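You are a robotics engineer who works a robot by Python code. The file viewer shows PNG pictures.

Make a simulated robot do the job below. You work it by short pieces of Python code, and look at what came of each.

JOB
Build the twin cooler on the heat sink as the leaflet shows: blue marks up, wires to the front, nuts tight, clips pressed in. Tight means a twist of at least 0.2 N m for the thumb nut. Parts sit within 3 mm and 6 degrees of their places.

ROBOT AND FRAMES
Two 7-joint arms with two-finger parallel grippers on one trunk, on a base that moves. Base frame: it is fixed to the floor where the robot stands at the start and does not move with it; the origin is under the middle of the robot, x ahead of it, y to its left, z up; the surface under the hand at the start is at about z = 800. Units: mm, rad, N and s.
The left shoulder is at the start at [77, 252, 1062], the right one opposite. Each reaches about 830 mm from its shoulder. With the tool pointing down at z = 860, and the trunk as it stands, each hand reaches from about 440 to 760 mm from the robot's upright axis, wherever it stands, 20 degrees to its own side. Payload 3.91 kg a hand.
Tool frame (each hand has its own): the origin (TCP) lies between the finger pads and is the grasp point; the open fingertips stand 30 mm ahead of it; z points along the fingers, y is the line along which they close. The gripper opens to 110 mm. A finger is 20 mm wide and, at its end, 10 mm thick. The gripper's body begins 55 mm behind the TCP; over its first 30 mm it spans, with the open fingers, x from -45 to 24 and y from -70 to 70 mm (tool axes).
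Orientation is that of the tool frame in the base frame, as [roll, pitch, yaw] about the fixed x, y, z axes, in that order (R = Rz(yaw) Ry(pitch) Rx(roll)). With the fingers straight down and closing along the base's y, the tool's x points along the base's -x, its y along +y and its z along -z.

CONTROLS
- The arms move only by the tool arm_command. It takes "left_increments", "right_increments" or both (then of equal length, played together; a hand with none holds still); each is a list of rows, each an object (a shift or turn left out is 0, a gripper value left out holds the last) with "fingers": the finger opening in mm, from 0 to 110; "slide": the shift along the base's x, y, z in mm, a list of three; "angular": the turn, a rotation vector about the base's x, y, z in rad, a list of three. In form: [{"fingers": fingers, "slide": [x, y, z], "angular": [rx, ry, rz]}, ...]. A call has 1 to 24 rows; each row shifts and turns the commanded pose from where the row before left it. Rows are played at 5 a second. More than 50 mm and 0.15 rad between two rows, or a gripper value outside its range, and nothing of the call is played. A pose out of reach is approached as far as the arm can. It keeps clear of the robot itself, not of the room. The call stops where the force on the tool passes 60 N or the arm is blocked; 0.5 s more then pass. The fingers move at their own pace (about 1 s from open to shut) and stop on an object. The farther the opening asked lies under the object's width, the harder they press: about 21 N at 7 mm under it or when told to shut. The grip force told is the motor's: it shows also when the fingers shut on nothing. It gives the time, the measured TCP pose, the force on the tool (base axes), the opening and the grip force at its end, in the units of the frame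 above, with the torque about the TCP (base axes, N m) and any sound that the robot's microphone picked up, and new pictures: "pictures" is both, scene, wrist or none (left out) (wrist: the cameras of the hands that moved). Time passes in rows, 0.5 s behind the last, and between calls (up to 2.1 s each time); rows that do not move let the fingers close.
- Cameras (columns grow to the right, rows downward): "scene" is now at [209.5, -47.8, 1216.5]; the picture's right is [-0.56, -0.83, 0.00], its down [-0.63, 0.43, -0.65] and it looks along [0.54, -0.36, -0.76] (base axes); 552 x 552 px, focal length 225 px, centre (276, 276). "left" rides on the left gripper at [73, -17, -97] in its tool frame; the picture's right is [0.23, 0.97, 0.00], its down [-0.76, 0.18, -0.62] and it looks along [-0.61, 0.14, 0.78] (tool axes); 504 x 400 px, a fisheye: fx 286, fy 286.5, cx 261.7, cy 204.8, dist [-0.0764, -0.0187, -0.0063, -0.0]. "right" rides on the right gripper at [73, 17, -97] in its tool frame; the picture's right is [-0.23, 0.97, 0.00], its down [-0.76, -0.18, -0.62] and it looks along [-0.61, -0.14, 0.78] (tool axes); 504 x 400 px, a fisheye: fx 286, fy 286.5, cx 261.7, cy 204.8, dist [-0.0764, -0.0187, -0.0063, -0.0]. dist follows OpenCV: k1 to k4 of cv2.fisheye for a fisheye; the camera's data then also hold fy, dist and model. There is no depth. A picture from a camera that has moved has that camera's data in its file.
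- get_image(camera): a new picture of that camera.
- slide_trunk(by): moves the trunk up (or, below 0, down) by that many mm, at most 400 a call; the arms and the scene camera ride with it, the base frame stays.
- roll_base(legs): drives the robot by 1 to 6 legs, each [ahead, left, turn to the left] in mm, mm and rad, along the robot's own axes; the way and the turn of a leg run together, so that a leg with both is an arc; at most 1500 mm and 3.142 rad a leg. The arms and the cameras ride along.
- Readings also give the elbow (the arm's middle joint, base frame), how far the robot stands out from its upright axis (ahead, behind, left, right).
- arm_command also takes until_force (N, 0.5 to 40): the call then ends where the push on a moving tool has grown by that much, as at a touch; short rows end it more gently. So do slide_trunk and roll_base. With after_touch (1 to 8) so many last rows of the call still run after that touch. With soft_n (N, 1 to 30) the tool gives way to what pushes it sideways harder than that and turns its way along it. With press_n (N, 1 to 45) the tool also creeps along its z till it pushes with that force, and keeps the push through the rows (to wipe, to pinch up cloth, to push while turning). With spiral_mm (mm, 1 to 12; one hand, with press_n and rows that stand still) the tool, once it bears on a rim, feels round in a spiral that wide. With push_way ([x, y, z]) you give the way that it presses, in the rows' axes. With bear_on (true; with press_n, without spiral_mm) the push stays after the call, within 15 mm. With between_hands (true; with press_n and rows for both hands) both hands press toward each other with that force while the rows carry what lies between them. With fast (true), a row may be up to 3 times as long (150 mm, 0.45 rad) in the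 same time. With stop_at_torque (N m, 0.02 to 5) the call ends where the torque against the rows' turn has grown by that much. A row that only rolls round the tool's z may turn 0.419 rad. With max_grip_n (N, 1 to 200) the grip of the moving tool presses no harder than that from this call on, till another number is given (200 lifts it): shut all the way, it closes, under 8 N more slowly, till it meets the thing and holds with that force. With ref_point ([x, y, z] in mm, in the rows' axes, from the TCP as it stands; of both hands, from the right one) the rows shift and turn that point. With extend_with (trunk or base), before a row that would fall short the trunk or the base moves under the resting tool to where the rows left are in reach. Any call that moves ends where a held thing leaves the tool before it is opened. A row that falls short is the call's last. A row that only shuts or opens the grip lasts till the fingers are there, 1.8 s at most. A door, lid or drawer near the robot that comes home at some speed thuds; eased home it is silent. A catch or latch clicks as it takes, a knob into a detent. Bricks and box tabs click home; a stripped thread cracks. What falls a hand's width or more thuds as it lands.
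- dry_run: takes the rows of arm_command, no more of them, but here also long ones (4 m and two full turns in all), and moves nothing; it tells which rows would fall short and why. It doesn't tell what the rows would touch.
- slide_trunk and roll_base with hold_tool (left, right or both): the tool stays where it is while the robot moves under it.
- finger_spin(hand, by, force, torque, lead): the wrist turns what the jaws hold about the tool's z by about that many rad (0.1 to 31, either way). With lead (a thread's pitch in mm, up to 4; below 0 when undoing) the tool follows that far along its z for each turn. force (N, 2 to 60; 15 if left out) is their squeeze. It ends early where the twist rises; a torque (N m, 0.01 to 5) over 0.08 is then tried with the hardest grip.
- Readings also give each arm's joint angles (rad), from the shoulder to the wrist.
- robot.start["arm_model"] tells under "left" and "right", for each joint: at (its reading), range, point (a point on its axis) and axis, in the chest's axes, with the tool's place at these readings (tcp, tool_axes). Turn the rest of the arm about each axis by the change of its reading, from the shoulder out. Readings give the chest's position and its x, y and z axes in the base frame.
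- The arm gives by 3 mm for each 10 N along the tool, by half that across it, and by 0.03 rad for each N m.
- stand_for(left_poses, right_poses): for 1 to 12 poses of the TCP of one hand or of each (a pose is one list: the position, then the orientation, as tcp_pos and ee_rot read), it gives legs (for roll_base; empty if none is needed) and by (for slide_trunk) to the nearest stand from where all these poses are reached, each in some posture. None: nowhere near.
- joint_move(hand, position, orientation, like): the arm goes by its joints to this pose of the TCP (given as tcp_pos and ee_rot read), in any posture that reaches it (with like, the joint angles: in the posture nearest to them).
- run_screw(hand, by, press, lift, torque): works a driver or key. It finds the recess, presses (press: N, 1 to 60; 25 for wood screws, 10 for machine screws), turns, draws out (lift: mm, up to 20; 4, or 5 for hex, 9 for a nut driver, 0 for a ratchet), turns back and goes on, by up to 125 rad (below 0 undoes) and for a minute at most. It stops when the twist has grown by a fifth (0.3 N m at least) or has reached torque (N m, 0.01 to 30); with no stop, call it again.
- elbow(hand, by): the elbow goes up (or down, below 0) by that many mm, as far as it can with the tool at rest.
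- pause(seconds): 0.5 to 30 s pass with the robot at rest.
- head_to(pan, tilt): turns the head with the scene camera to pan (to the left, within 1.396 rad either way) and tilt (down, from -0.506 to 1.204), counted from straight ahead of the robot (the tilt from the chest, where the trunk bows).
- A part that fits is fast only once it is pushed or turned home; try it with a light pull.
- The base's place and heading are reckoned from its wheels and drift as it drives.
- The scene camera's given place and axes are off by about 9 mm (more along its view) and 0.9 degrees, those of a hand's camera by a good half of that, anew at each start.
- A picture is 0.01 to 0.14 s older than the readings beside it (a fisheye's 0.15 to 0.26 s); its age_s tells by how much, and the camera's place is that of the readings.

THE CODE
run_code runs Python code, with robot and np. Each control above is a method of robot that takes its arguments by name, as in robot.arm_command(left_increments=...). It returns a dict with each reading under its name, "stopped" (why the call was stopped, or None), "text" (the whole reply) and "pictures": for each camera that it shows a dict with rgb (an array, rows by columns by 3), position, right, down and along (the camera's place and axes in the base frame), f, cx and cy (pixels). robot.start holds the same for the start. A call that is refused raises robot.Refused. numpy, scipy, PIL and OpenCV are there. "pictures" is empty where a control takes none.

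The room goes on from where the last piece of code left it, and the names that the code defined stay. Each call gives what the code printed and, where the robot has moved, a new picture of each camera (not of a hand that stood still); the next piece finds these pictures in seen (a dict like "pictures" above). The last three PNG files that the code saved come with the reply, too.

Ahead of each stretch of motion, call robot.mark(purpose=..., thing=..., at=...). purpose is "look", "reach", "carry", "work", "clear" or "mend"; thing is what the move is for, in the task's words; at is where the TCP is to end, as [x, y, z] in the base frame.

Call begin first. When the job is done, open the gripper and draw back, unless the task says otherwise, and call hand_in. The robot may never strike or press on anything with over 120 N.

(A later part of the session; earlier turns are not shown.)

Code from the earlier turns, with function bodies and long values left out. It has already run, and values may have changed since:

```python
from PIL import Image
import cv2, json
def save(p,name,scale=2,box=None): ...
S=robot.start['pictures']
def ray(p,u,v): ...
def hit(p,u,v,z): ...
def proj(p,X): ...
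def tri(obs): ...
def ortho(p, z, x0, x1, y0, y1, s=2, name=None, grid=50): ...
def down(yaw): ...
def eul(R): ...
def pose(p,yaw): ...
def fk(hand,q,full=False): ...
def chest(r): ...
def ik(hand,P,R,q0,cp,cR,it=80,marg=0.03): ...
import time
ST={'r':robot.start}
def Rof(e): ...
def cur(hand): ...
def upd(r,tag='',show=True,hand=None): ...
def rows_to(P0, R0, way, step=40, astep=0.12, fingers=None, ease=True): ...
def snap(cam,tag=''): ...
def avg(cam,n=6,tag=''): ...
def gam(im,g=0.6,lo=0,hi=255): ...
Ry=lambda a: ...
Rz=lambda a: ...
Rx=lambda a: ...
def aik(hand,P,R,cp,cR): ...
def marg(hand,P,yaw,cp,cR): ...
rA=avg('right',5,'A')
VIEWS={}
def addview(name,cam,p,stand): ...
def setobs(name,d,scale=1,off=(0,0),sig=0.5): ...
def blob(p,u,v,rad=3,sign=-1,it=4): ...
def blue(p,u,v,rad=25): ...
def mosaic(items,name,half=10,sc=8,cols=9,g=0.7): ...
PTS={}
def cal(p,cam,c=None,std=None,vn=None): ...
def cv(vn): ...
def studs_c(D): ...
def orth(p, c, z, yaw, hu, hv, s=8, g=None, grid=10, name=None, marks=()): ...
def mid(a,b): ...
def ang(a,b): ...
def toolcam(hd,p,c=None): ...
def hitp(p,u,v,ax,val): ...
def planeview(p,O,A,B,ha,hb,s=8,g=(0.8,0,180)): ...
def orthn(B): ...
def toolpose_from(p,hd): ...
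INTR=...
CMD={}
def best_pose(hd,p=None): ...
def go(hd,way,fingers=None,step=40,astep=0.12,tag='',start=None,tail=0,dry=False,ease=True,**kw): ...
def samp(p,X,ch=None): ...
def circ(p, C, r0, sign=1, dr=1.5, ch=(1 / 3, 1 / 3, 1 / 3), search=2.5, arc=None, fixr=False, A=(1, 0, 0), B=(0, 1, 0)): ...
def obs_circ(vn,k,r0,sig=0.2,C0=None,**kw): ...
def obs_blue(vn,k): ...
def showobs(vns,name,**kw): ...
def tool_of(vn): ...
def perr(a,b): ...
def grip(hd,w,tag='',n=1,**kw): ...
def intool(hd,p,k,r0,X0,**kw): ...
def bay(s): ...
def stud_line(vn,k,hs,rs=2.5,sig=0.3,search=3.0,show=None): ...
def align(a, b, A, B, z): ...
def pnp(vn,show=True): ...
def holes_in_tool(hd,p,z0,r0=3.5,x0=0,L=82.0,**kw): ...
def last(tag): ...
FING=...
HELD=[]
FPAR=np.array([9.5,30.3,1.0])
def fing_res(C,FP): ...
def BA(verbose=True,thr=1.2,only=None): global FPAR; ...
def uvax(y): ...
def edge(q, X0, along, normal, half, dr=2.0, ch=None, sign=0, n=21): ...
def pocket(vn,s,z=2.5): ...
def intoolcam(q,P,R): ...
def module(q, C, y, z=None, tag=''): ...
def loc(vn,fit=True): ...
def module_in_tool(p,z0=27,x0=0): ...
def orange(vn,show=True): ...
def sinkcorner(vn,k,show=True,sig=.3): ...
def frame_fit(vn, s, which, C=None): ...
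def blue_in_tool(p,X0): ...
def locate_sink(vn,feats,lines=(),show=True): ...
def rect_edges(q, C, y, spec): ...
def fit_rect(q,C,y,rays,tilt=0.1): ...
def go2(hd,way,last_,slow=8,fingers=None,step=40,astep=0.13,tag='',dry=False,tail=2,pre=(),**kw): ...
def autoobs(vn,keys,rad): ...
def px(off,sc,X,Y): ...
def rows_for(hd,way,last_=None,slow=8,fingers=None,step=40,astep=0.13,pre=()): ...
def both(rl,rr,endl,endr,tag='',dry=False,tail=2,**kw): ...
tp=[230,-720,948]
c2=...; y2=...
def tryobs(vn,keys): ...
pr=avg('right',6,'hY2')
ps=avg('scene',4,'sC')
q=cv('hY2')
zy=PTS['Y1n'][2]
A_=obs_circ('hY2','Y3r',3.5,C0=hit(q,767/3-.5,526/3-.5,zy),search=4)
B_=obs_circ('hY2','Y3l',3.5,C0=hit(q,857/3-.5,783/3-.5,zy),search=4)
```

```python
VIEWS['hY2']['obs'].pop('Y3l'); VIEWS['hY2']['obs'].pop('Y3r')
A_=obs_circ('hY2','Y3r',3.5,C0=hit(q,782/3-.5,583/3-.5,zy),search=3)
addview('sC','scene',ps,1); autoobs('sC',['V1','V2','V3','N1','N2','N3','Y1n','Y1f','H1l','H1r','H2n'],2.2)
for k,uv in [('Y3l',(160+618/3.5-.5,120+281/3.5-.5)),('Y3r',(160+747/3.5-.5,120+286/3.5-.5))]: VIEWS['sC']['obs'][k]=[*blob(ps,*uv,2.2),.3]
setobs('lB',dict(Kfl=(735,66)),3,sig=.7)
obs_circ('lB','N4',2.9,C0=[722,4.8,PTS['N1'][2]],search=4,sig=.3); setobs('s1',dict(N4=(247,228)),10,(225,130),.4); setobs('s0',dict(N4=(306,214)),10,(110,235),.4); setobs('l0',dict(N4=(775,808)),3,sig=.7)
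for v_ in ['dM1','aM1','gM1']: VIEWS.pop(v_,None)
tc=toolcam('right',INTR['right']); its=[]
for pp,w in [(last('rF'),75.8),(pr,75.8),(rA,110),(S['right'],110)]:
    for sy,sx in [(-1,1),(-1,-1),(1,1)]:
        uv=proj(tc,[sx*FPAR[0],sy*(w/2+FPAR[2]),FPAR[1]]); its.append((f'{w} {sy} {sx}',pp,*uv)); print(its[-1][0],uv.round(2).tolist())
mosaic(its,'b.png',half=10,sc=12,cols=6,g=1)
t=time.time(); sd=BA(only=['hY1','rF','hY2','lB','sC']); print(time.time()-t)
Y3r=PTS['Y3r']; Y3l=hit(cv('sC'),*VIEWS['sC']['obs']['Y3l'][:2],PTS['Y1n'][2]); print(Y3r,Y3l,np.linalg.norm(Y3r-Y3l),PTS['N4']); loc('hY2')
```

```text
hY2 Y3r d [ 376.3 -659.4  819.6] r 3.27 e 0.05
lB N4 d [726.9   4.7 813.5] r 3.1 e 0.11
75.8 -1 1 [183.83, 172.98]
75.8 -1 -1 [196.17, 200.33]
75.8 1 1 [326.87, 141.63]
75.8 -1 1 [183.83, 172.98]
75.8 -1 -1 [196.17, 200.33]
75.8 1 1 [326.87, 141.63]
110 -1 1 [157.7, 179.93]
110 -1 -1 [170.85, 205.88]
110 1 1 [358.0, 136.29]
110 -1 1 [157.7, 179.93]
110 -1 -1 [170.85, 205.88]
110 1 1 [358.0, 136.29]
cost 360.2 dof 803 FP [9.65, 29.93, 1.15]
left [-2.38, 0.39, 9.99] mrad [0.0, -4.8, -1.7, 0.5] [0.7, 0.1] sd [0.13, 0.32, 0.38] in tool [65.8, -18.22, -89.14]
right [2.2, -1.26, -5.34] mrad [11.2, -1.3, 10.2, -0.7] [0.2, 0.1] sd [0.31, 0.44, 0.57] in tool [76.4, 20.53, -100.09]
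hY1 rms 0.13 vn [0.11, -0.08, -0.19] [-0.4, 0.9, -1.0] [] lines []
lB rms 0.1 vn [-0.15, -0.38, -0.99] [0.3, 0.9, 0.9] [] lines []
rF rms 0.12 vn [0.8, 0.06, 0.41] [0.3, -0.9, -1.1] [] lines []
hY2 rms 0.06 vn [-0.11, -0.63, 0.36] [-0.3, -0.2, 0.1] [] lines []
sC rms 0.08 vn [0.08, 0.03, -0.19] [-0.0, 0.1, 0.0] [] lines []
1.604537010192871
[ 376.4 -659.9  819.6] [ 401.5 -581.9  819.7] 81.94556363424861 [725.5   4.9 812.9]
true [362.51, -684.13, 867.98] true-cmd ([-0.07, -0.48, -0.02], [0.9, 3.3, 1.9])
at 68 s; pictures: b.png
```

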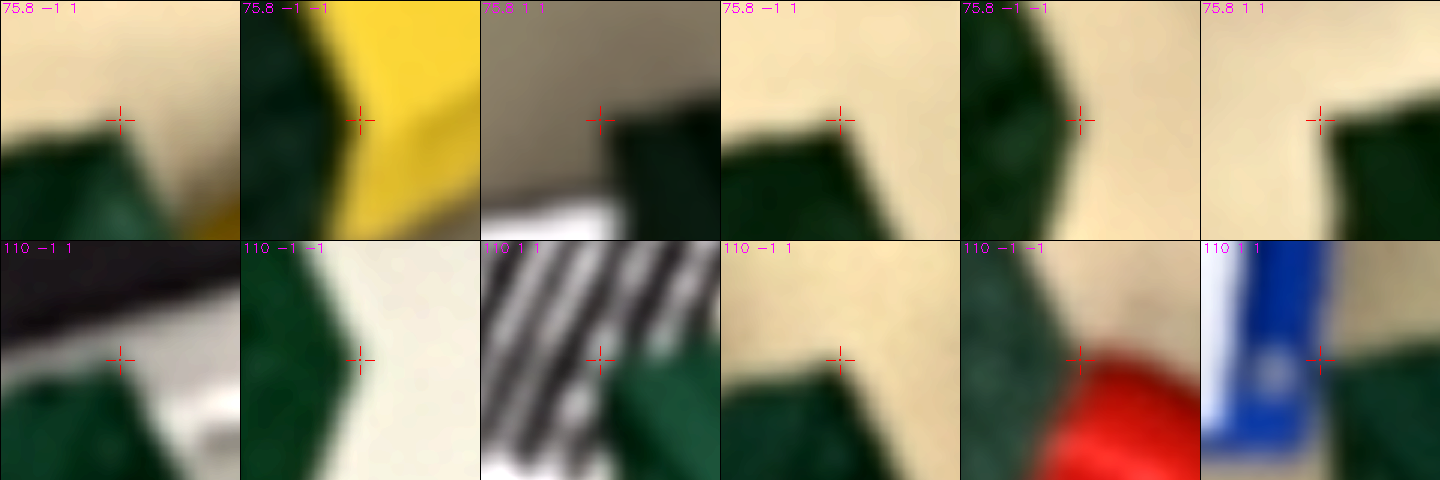

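```python
FING+=[('right',1,-1,75.8,184.1,173.35,.4),('right',-1,-1,75.8,196.25,200.15,.4),('right',1,1,75.8,327.05,141.5,.4)]
sd=BA(verbose=False)
CMD['right']=tool_of('hY2'); c3=(Y3r+Y3l)/2; d=Y3l-Y3r; y3=float(np.arctan2(d[1],d[0]))
robot.mark(purpose='reach',thing='yellow frame',at=[c3[0],c3[1],833.5])
go2('right',[([c3[0]-3,c3[1]-9,866],down(y3)),([c3[0],c3[1],853],down(y3))],None,fingers=72,step=30,tag='toY3')
pr=avg('right',6,'hY3'); save(gam(pr['f32'],0.8,0,255),'a.png',3,(0,0,504,300))
a,b=holes_in_tool('right',pr,33.4,r0=3.4,search=3)
```

```text
toY3 right t 69.2 pos [389.2, -620.3, 853.5] rot [-3.138, 0.0, -1.888] F [1.0, -0.6, -0.7] T [-0.01, -0.01, 0.0] w 72.0 gf 0.0 q [1.874, 0.702, -1.251, 1.698, 1.386, -1.738, -0.497]
  | right joints allow a turn about the tool's z of: [3.491, -2.443]
  err ([0.27, 0.56, 0.5], [-1.1, -3.4, -5.9])
holes in tool [41.64, 0.75, 33.6] [-40.36, 1.41, 33.6] r 3.53 3.31 e 0.04 0.08
at 69 s; pictures: scene, right, a.png
```

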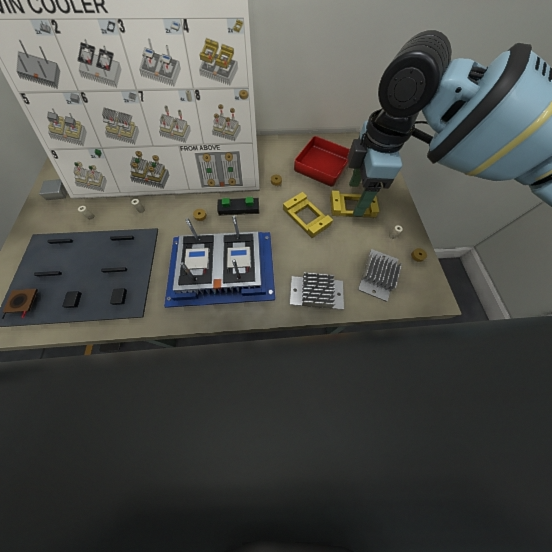

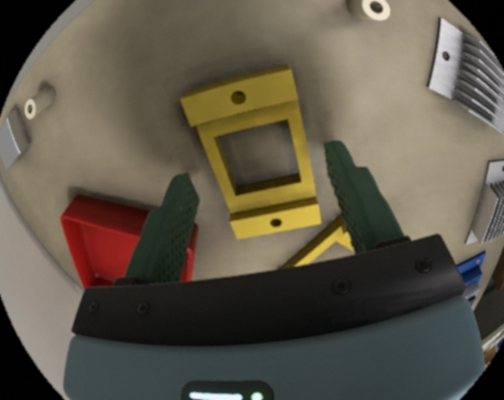

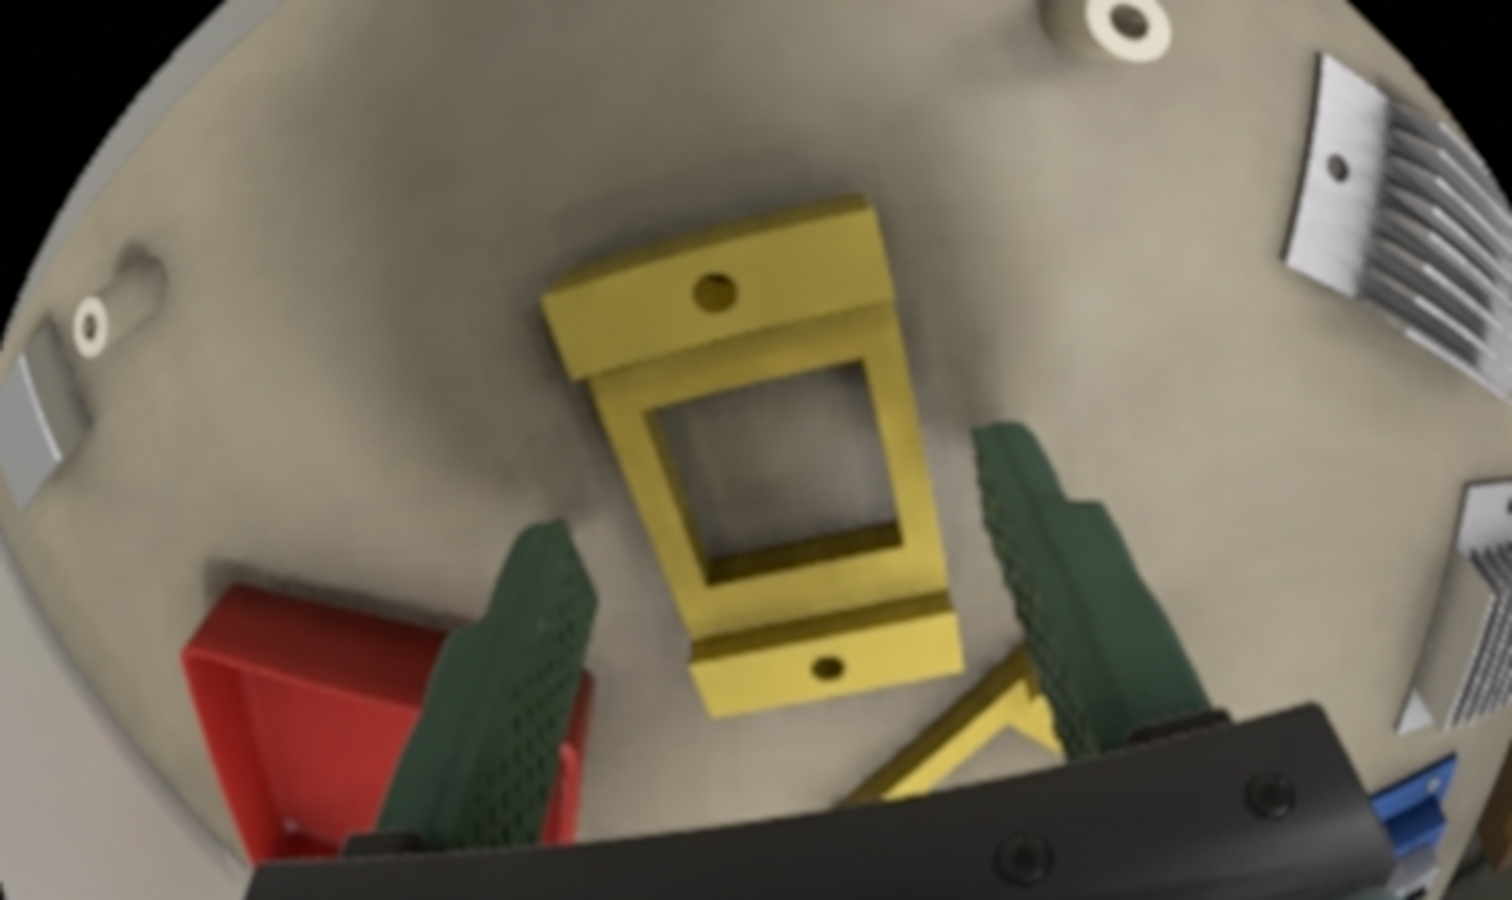

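```python
P,R=CMD['right']; Pn=P+R@np.array([0.6,1.0,19.3]); Rn=Rz(0.006)@R
go2('right',[(Pn,Rn)],None,step=10,tail=1,tag='downY3')
grip('right',44,'gripY3')
pr=avg('right',6,'gY3'); save(gam(pr['f32'],0.8,0,255),'a.png',3,(0,0,504,300))
a,b=holes_in_tool('right',pr,14.3,r0=3.4,search=3)
Pt,Rt=align(a,b,PTS['tLn'],PTS['tLf'],939); P,R=CMD['right']
wayY=[(P+[0,0,50],R),([P[0]-25,P[1]+90,945],down(0.8)),([Pt[0]+5,Pt[1]-120,958],down(0.1)),([Pt[0],Pt[1]-20,958],Rt),([Pt[0],Pt[1],950],Rt)]
go2('right',wayY,(Pt,Rt),slow=11,dry=True)
```

```text
downY3 right t 70.0 pos [388.9, -621.4, 834.6] rot [-3.14, 0.001, -1.878] F [-0.4, -0.2, -0.9] T [0.02, 0.01, 0.03] w 72.0 gf 0.2 q [1.857, 0.71, -1.286, 1.696, 1.37, -1.691, -0.51]
  | right joints allow a turn about the tool's z of: [3.491, -2.443]
  err ([1.11, -0.27, 0.9], [0.5, -1.8, -1.9])
gripY3 right t 70.5 pos [388.9, -621.5, 834.6] rot [-3.14, 0.001, -1.878] F [-0.8, 1.0, -0.5] T [-0.01, 0.02, 0.0] w 54.9 gf 20.6 q [1.857, 0.71, -1.286, 1.696, 1.37, -1.691, -0.51]
  | right joints allow a turn about the tool's z of: [3.491, -2.443]
holes in tool [40.7, 0.15, 14.97] [-41.3, 0.05, 14.97] r 3.57 3.3 e 0.03 0.06
18 every row is in reach
at 71 s; pictures: scene, right, a.png
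```

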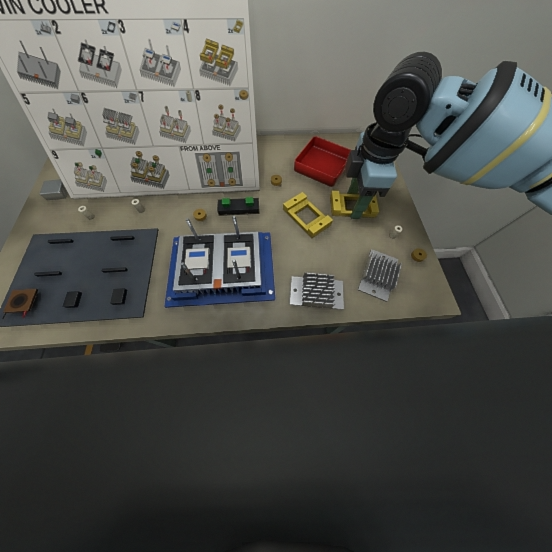

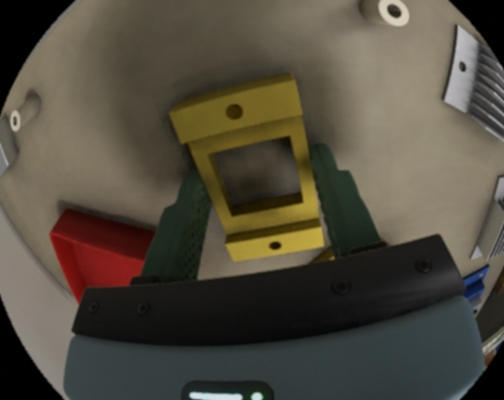

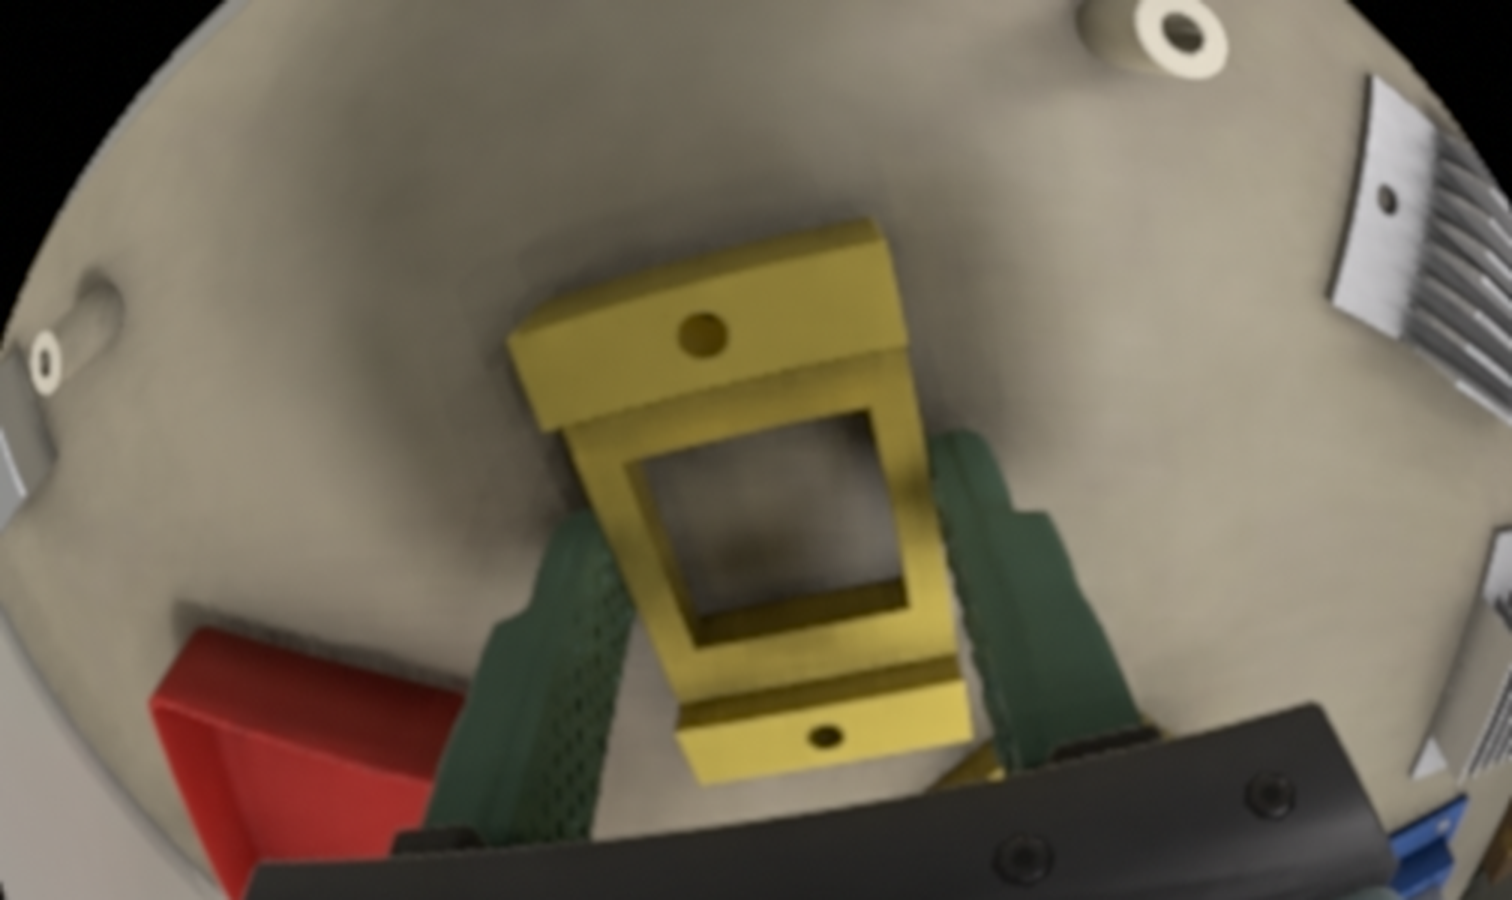

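```python
Pt[2]=940
robot.mark(purpose='carry',thing='yellow frame',at=[Pt[0],Pt[1],874])
go2('right',wayY,(Pt,Rt),slow=11,tag='overYL')
p=avg('right',6,'oYL'); vn='oYL'; addview(vn,'right',p,1); save(gam(p['f32'],0.8,0,255),'a.png',3,(0,0,504,300))
tryobs(vn,['Y1n','Y1f','H1l','wLn','wRn','V2','V1','M3']); showobs([vn],'b.png',half=12,sc=7,cols=9,g=1)
holes_in_tool('right',p,15,r0=3.4,search=1.5)
```

```text
overYL right t 74.5 pos [322.4, -268.8, 939.8] rot [-3.141, 0.002, 2.94] F [-0.9, -0.1, -1.2] T [-0.02, -0.01, 0.03] w 54.9 gf 20.5 q [2.251, -0.093, -1.468, 1.545, 1.676, -1.667, 1.658]
  | right joints allow a turn about the tool's z of: [1.396, -4.538]
  err ([1.78, 2.05, -0.2], [-1.0, -1.8, -0.3])
oYL Y1n d [-0.84, 1.01, 0.0] r 3.27 e 0.17
oYL Y1f d [-1.39, 0.32, 0.0] r 2.91 e 0.15
oYL H1l d [-0.19, 0.98, 0.0] r 2.82 e 0.21
oYL wLn d [0.16, -0.58, 0.0] r 3.59 e 0.09
oYL wRn d [-0.4, -1.37, 0.0] r 2.3 e 0.4
oYL V2 d [-2.58, -1.87, 0.0] r 7.8 e 0.43
oYL V1 d [-2.13, -0.73, 0.0] r 7.77 e 0.24
oYL M3 out
holes in tool [40.56, 0.13, 15.11] [-41.44, -0.01, 15.11] r 3.5 3.31 e 0.03 0.07
at 74 s; pictures: scene, right, a.png, b.png
```

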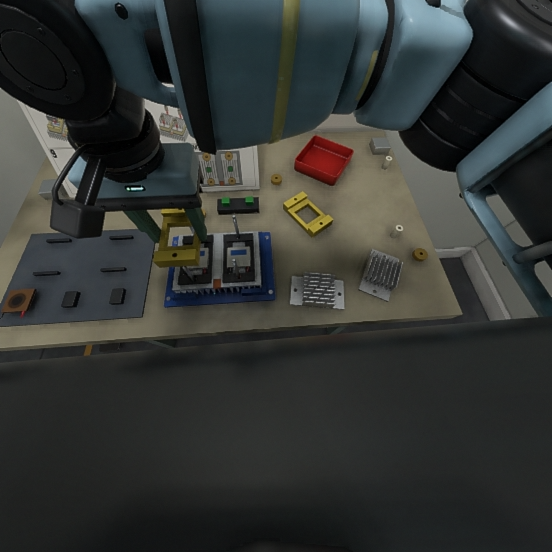

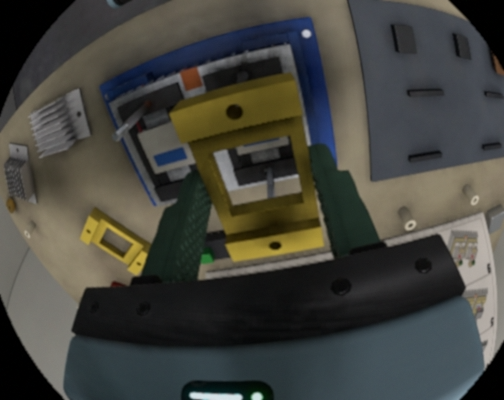

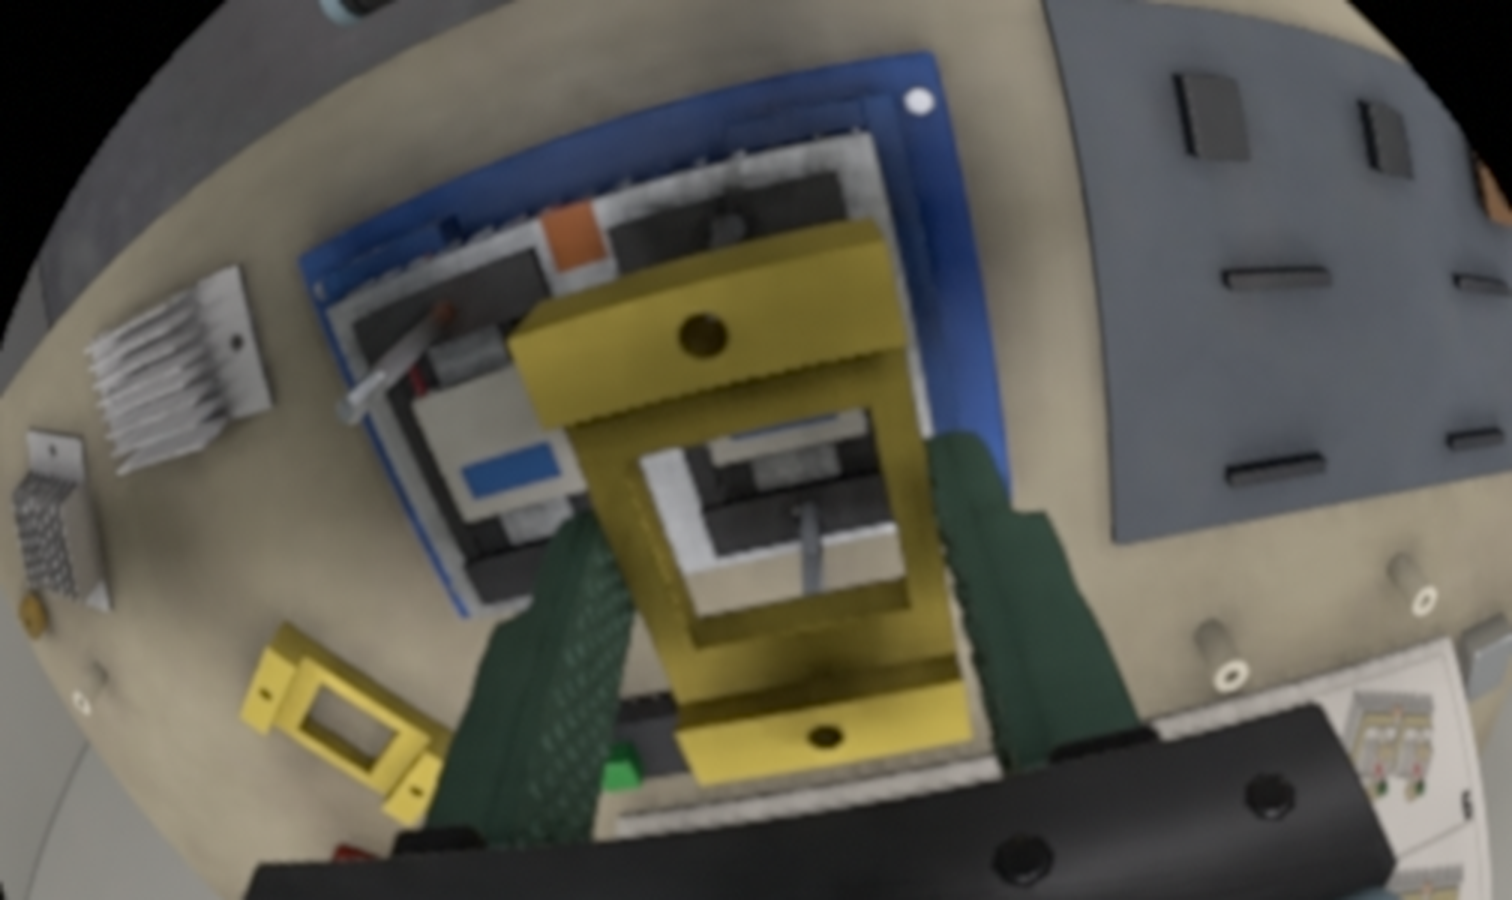

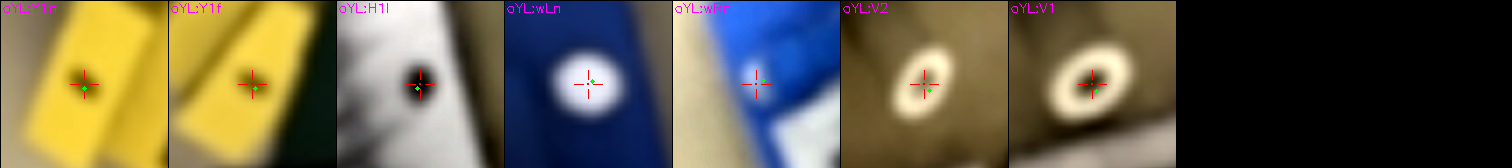

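```python
VIEWS[vn]['obs'].pop('wRn'); pnp(vn); orange(vn); sinkcorner(vn,'cLn',sig=.5); sinkcorner(vn,'cRn',sig=.5); pnp(vn,False); stud_line(vn,'Lf',[12,20,28],2.8,search=1.5); stud_line(vn,'Rn',[25,35],2.8,search=1.5)
HELD.append(('right',proj(toolcam('right',INTR['right']),a),proj(toolcam('right',INTR['right']),b)))
sd=BA(only=[vn]); P,R=loc(vn)
a,b=holes_in_tool('right',p,15,r0=3.4,search=1.5)
for k in ['tLn','tLf']: print(k,(R.T@(PTS[k]-P)).round(2).tolist())
```

```text
pnp oYL [0.08, -0.01, 1.39] [1.1, -0.2, 0.9] res [('Y1n', [0.0, -0.0]), ('Y1f', [0.4, -0.0]), ('H1l', [-0.1, 0.1]), ('wLn', [-0.0, -0.5]), ('V2', [0.0, 0.3]), ('V1', [-0.1, 0.2])]
oYL orange [275.67, -293.57, 836.38] [272.98, -306.57, 836.38]
oYL cLn [0.43, 0.27, 0.0]
oYL cRn [-0.11, -0.23, 0.0]
oYL Lf [(0.18, 4.63), (-0.15, 5.6), (-0.06, 5.35)]
oYL Rn [(-0.2, 5.93), (-0.49, 6.28)]
cost 376.9 dof 835 FP [9.63, 29.9, 1.14]
left [-2.38, 0.44, 10.06] mrad [0.3, -4.5, -1.6, 0.4] [0.7, 0.1] sd [0.13, 0.31, 0.37] in tool [65.72, -18.21, -89.11]
right [1.94, -1.18, -5.47] mrad [12.3, -0.3, 10.3, -0.1] [0.2, -0.1] sd [0.21, 0.38, 0.5] in tool [76.47, 20.28, -100.24]
oYL rms 0.21 vn [-0.2, -0.12, 1.29] [0.9, -0.6, 0.6] [] lines [0.3, -0.2, -0.0, 0.1, -0.3]
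true [320.95, -270.02, 939.64] true-cmd ([0.33, 0.84, -0.36], [-1.4, -3.0, 3.2])
holes in tool [40.57, 0.06, 15.03] [-41.43, -0.02, 15.03] r 3.5 3.32 e 0.03 0.08
tLn [40.93, -0.55, 39.05]
tLf [-41.06, -0.92, 39.3]
at 74 s; pictures: none, as the robot has not moved
```

```python
CMD['right']=(P,R); Pt,Rt=align(a,b,PTS['tLn'],PTS['tLf'],936)
robot.mark(purpose='carry',thing='yellow frame',at=[Pt[0],Pt[1],874])
r=go('right',[(Pt,Rt),([Pt[0],Pt[1],873],Rt)],step=5,ease=False,tag='lowerY3',until_force=6,tail=2)
p=avg('right',6,'dYL'); vn='dYL'; addview(vn,'right',p,1); save(gam(p['f32'],0.8,0,255),'a.png',3,(0,0,504,300))
tryobs(vn,['Y1n','H1l','wLn','V2']); pnp(vn); orange(vn); pnp(vn); P,R=loc(vn); holes_in_tool('right',p,15,r0=3.4,search=0)
```

```text
lowerY3 right t 78.1 pos [320.5, -272.0, 874.8] rot [3.14, -0.001, 2.936] F [0.1, 0.7, 0.7] T [-0.05, -0.05, 0.03] w 54.9 gf 21.2 q [2.145, -0.08, -1.548, 1.576, 1.578, -1.59, 1.672]
STOPPED stopped in row 16 (right hand): the force on the tool changed by as much as was asked; the commanded pose now lies on the row's line, as far along as the tool got
  | right joints allow a turn about the tool's z of: [1.222, -4.538]
  | stopped in row 16 (right hand): the force on the tool changed by as much as was asked; the commanded pose now lies on the row's line, as far along as the tool got
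  err [-0.06, -1.26, 1.8] [1.8, 0.7, -4.0]
dYL Y1n d [-0.19, -0.13, 0.0] r 3.33 e 0.22
dYL H1l d [-0.64, 0.38, 0.0] r 3.04 e 0.14
dYL wLn d [-0.43, -0.47, 0.0] r 3.52 e 0.05
dYL V2 d [-2.21, -0.73, 0.0] r 7.95 e 0.46
pnp dYL [0.46, 0.05, 0.58] [1.0, -0.0, -0.4] res [('Y1n', [-0.0, -0.3]), ('H1l', [0.1, 0.4]), ('wLn', [0.1, -0.3]), ('V2', [-0.2, 0.3])]
dYL orange [275.53, -294.06, 836.32] [272.7, -306.71, 836.32]
pnp dYL [0.45, 0.09, 0.62] [1.0, -0.0, -0.4] res [('Y1n', [-0.0, -0.3]), ('H1l', [0.1, 0.4]), ('wLn', [0.1, -0.2]), ('V2', [-0.2, 0.3]), ('Ol', [0.5, -0.4]), ('Or', [-0.5, 0.4])]
true [320.43, -271.38, 875.92] true-cmd None
holes in tool [40.32, 0.2, 15.15] [-41.68, -0.02, 15.15] r 3.85 3.66 e 0.09 0.12
at 78 s; pictures: scene, right, a.png
```

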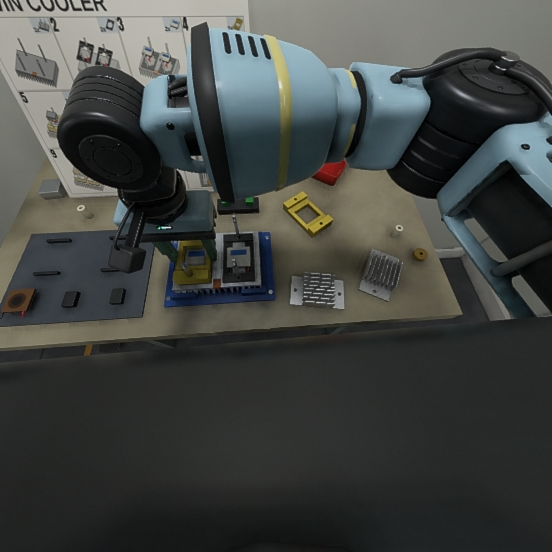

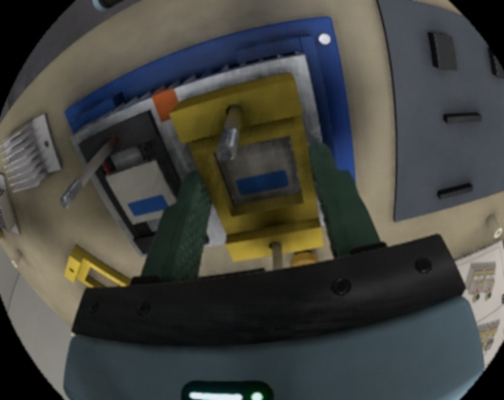

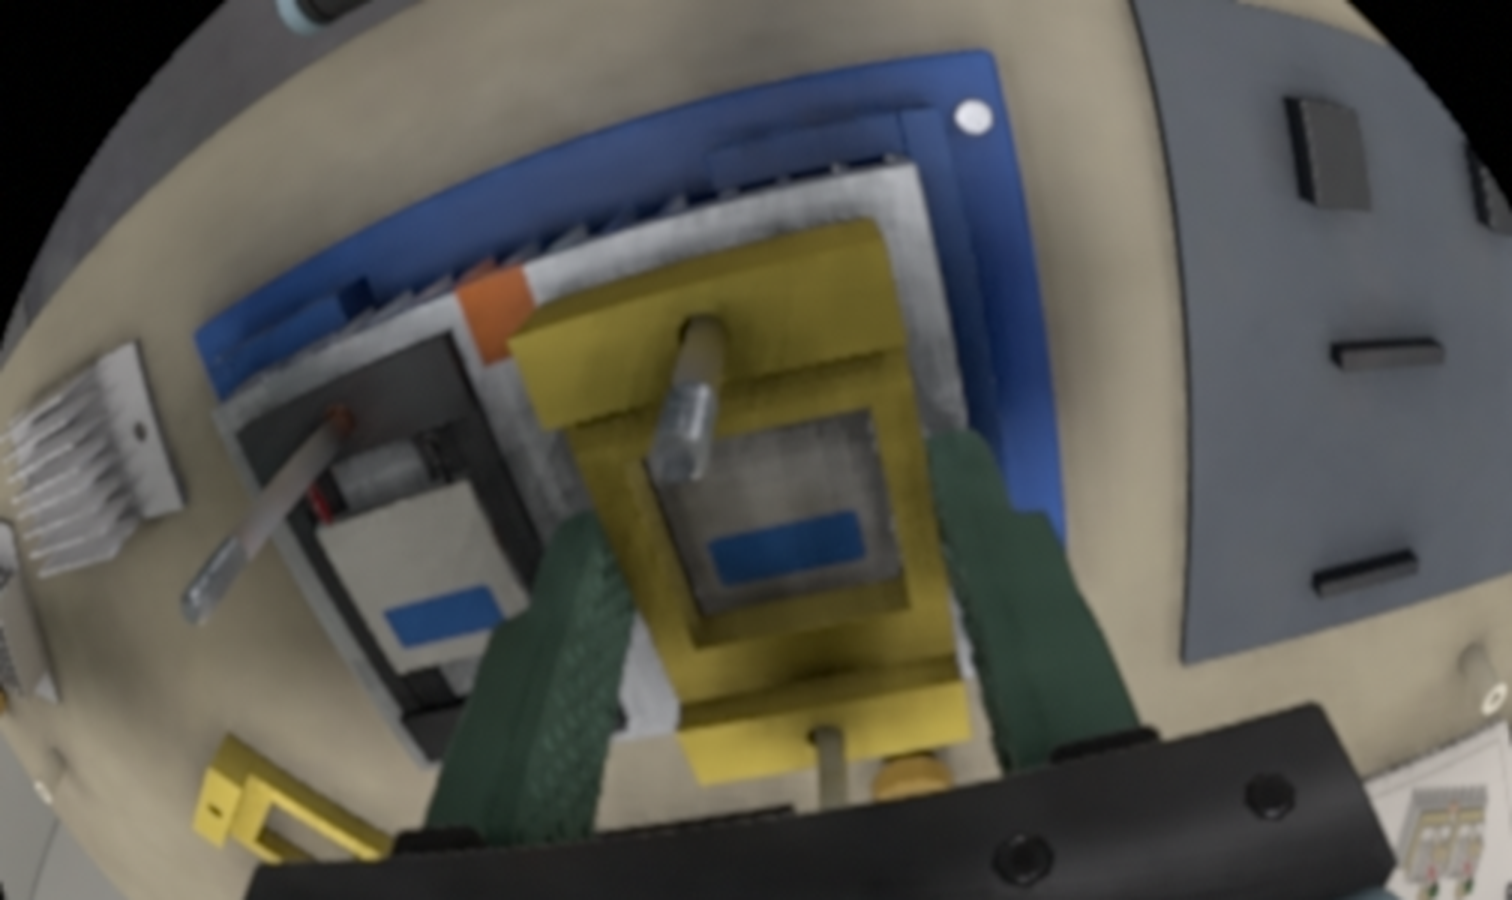

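```python
for k in ['Ol','Or']: VIEWS[vn]['obs'].pop(k)
CMD['right']=(P-[0,0,0.5],Rt)
robot.mark(purpose='clear',thing='yellow frame',at=[P[0],P[1],948])
r=go2('right',[([P[0],P[1],948],Rt)],None,fingers=66,step=35,tag='up',pre=[{'fingers':63}],tail=1)
p=avg('right',4,'uYL'); vn='uYL'; addview(vn,'right',p,1); save(gam(p['f32'],0.8,0,255),'a.png',3,(0,0,504,300))
tryobs(vn,['Y1n','Y1f','H1l','wLn','wLf','V2','V1','N1']); pnp(vn); orange(vn); sinkcorner(vn,'cLf',sig=.5); pnp(vn); P,R=loc(vn)
c=mid('Y1n','Y1f'); y=ang('Y1n','Y1f')
robot.mark(purpose='reach',thing='yellow frame',at=[c[0],c[1],834])
go2('right',[([P[0]+25,P[1]-130,946],down(0.1)),([c[0]-3,c[1]+10,890],down(y)),([c[0],c[1],855],down(y))],None,fingers=72,step=42,tag='toY1')
pr=avg('right',6,'hY1b'); save(gam(pr['f32'],0.8,0,255),'b.png',3,(0,0,504,300))
a,b=holes_in_tool('right',pr,35.4,r0=3.4,search=3)
```

```text
up right t 79.7 pos [319.7, -272.1, 949.3] rot [3.14, -0.001, 2.936] F [-0.2, 0.2, -0.4] T [-0.01, 0.0, 0.02] w 66.1 gf 0.1 q [2.243, -0.089, -1.429, 1.546, 1.674, -1.703, 1.665]
  | right joints allow a turn about the tool's z of: [1.396, -4.538]
  err ([-0.73, -0.72, 1.3], [1.8, 0.7, -4.0])
uYL Y1n d [0.12, -2.08, 0.0] r 3.26 e 0.2
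uYL Y1f d [-5.07, -5.5, 0.0] r 3.54 e 0.4
uYL H1l d [-0.68, -0.94, 0.0] r 2.69 e 0.18
uYL wLn d [-0.1, -0.18, 0.0] r 3.67 e 0.1
uYL wLf d [-4.23, 4.24, 0.0] r 4.13 e 0.38
uYL V2 d [0.89, 0.58, 0.0] r 8.11 e 0.38
uYL V1 d [0.39, -0.04, 0.0] r 7.77 e 0.28
uYL N1 d [0.05, 0.02, 0.0] r 2.31 e 0.1
pnp uYL [0.51, -0.13, -0.94] [0.4, -0.6, 0.8] res [('Y1n', [0.1, -0.5]), ('Y1f', [4.4, 1.6]), ('H1l', [0.0, -0.2]), ('wLn', [0.1, -0.5]), ('wLf', [-2.7, 5.0]), ('V2', [-0.1, -0.3]), ('V1', [0.1, -0.1]), ('N1', [-0.3, 0.1])]
uYL orange [275.67, -294.24, 836.32] [272.86, -307.03, 836.32]
uYL cLf [0.59, -0.25, 0.0]
pnp uYL [0.34, 0.1, -1.02] [-0.0, -0.8, 0.7] res [('Y1n', [0.1, -0.4]), ('Y1f', [4.5, 1.6]), ('H1l', [-0.0, -0.1]), ('wLn', [0.1, -0.4]), ('wLf', [-2.8, 5.1]), ('V2', [-0.1, -0.1]), ('V1', [0.0, 0.0]), ('N1', [-0.3, 0.2]), ('Ol', [0.4, -0.4]), ('Or', [-0.2, 0.1]), ('cLf', [-0.0, -0.5])]
true [320.05, -272.14, 947.86] true-cmd ([-0.38, -0.76, -0.14], [2.9, 0.4, -3.2])
toY1 right t 81.8 pos [386.3, -509.3, 856.2] rot [3.136, -0.003, -2.757] F [-0.2, -0.4, 0.0] T [-0.01, 0.0, 0.0] w 72.0 gf 0.0 q [2.019, 0.494, -1.482, 1.7, 1.485, -1.62, 0.625]
  | right joints allow a turn about the tool's z of: [2.269, -3.491]
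  err ([-1.37, 0.54, 1.2], [4.0, 4.9, -6.8])
holes in tool [40.25, -0.5, 36.94] [-41.75, -0.09, 36.94] r 3.51 3.32 e 0.03 0.08
at 82 s; pictures: scene, right, a.png, b.png
```

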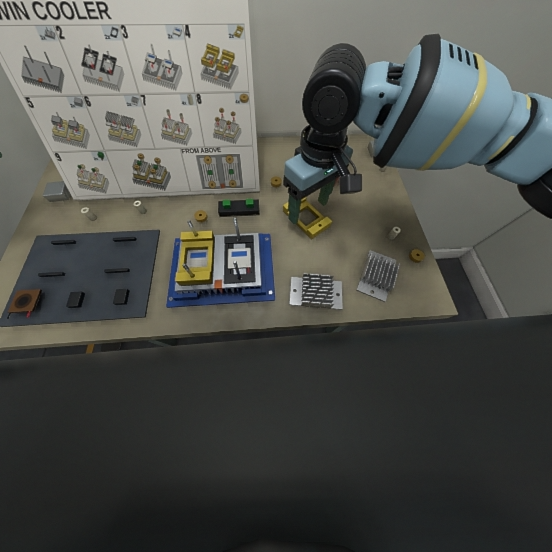

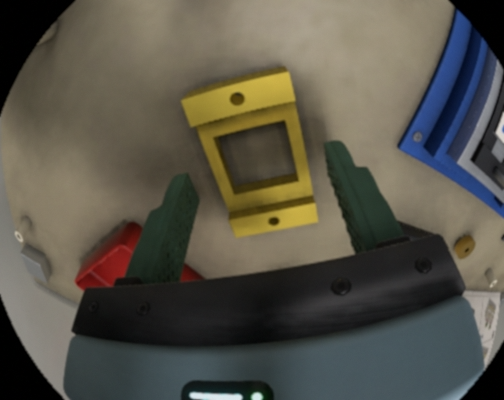

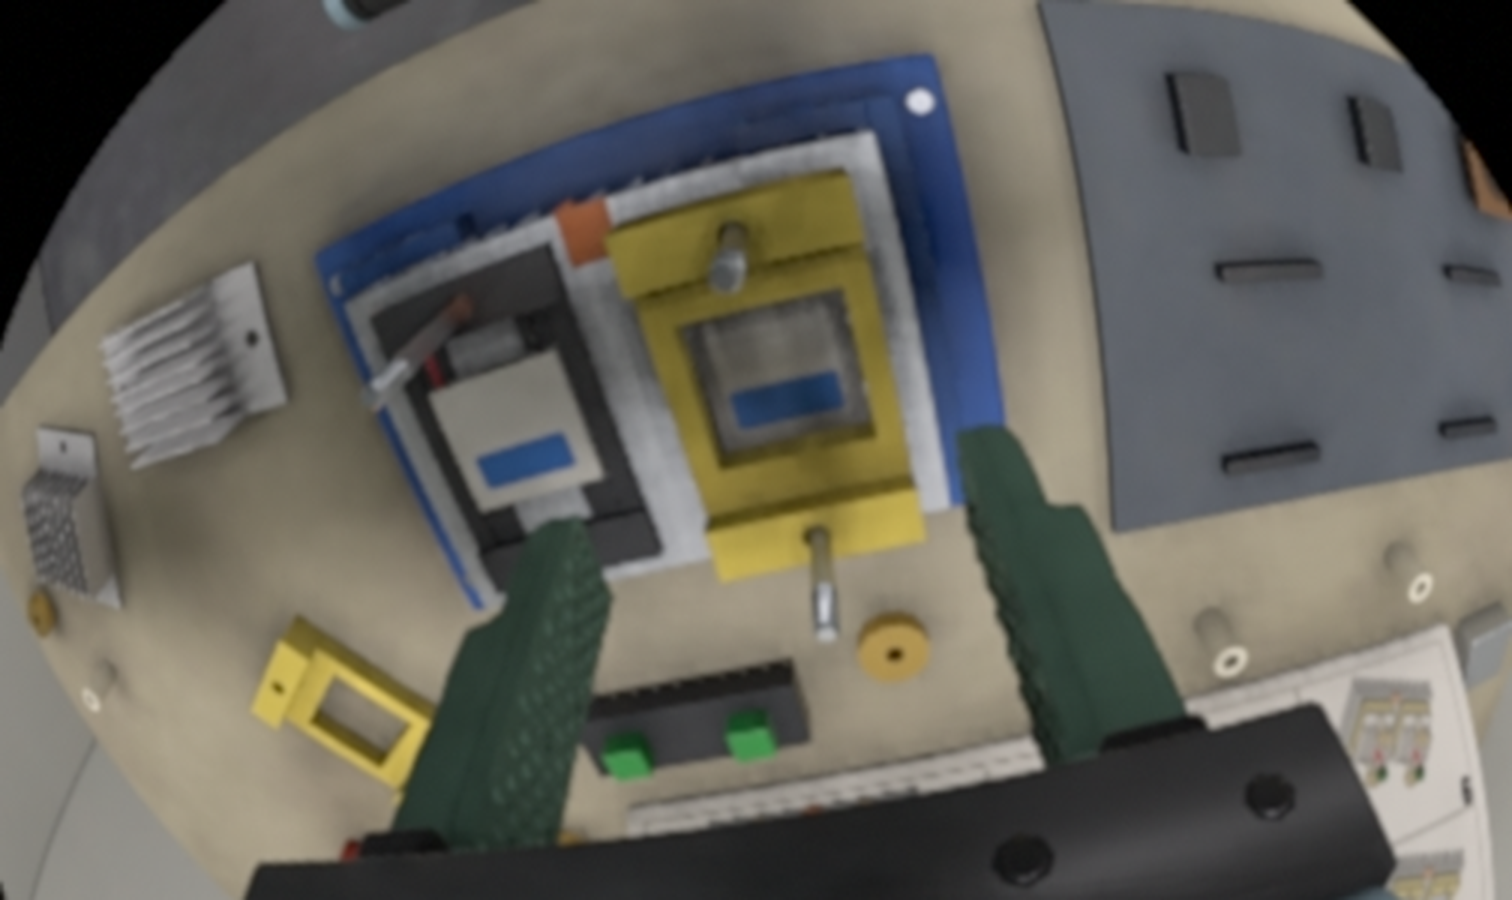

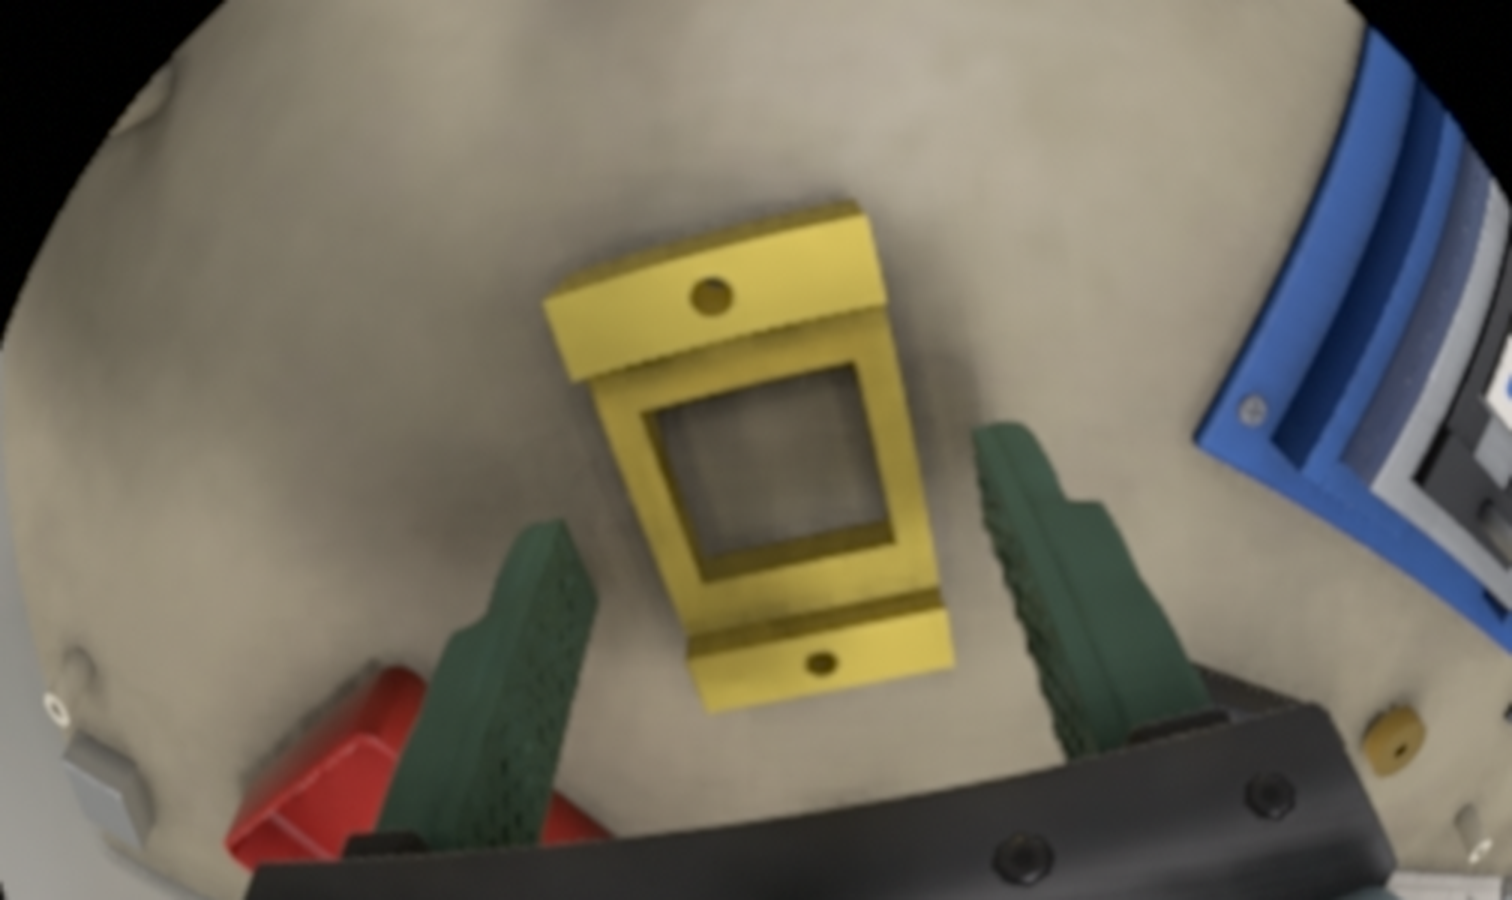

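```python
for k in ['Y1f','wLf','Ol','Or']: VIEWS['uYL']['obs'].pop(k)
P,R=CMD['right']; Pn=P+R@np.array([-0.6,-0.3,22.2]); Rn=Rz(0.004)@R
go2('right',[(Pn,Rn)],None,step=11,tail=1,tag='downY1')
grip('right',44,'gripY1')
pr=avg('right',6,'gY1'); a,b=holes_in_tool('right',pr,14.7,r0=3.4,search=3)
assert abs(a[1])<1 and abs(b[1])<1 and 54<ST['r']['right_gripper_width']<56
Pt,Rt=align(a,b,PTS['tRn'],PTS['tRf'],940); P,R=CMD['right']
robot.mark(purpose='carry',thing='yellow frame',at=[Pt[0],Pt[1],875])
go2('right',[(P+[0,0,60],R),([P[0]-25,P[1]+55,950],down(0.15)),([Pt[0]+8,Pt[1]-20,956],Rt),([Pt[0],Pt[1],950],Rt)],(Pt,Rt),slow=11,tag='overYR')
p=avg('right',6,'oYR'); vn='oYR'; addview(vn,'right',p,1); save(gam(p['f32'],0.8,0,255),'a.png',3,(0,0,504,300))
tryobs(vn,['H1l','wLn','wRn','V2','V1','V3','N3','H2n']); showobs([vn],'b.png',half=12,sc=7,cols=9,g=1); pnp(vn)
```

```text
downY1 right t 83.0 pos [388.1, -510.3, 832.6] rot [3.138, -0.005, -2.749] F [-0.3, -1.4, -0.2] T [0.01, -0.01, -0.02] w 72.0 gf 0.1 q [2.009, 0.492, -1.522, 1.689, 1.466, -1.576, 0.613]
  | right joints allow a turn about the tool's z of: [2.443, -3.491]
  err ([-0.24, -0.41, -0.2], [1.4, 6.0, -2.8])
gripY1 right t 83.8 pos [388.1, -510.3, 832.6] rot [3.138, -0.005, -2.749] F [-0.2, 0.3, -0.7] T [-0.03, 0.04, -0.01] w 55.2 gf 21.3 q [2.009, 0.492, -1.522, 1.689, 1.466, -1.576, 0.613]
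  | right joints allow a turn about the tool's z of: [2.443, -3.491]
holes in tool [40.87, 0.39, 13.54] [-41.13, 0.16, 13.54] r 3.57 3.32 e 0.02 0.07
overYR right t 86.1 pos [304.0, -343.9, 940.9] rot [3.137, -0.001, 2.938] F [-0.9, -0.1, 0.3] T [0.02, 0.02, 0.01] w 55.2 gf 20.7 q [2.197, 0.138, -1.433, 1.796, 1.667, -1.695, 1.681]
  | right joints allow a turn about the tool's z of: [1.396, -4.538]
  err ([-1.59, 1.73, 0.9], [4.7, 0.1, -5.1])
oYR H1l d [-0.48, 0.47, 0.0] r 3.09 e 0.14
oYR wLn d [-0.21, 0.96, 0.0] r 3.3 e 0.12
oYR wRn d [-0.43, 0.45, 0.0] r 3.64 e 0.11
oYR V2 out
oYR V1 d [0.87, 1.43, 0.0] r 8.1 e 0.32
oYR V3 d [-0.79, 0.17, 0.0] r 8.37 e 0.42
oYR N3 d [-0.32, 0.41, 0.0] r 2.88 e 0.24
oYR H2n d [-0.45, 1.02, 0.0] r 3.12 e 0.21
pnp oYR [0.5, -0.42, -0.45] [-1.1, 0.5, 0.4] res [('H1l', [0.1, -0.0]), ('wLn', [-0.0, -0.0]), ('wRn', [0.1, -0.1]), ('V1', [-0.2, -0.1]), ('V3', [0.2, 0.1]), ('N3', [-0.0, -0.2]), ('H2n', [-0.2, 0.2])]
at 86 s; pictures: scene, right, a.png, b.png
```

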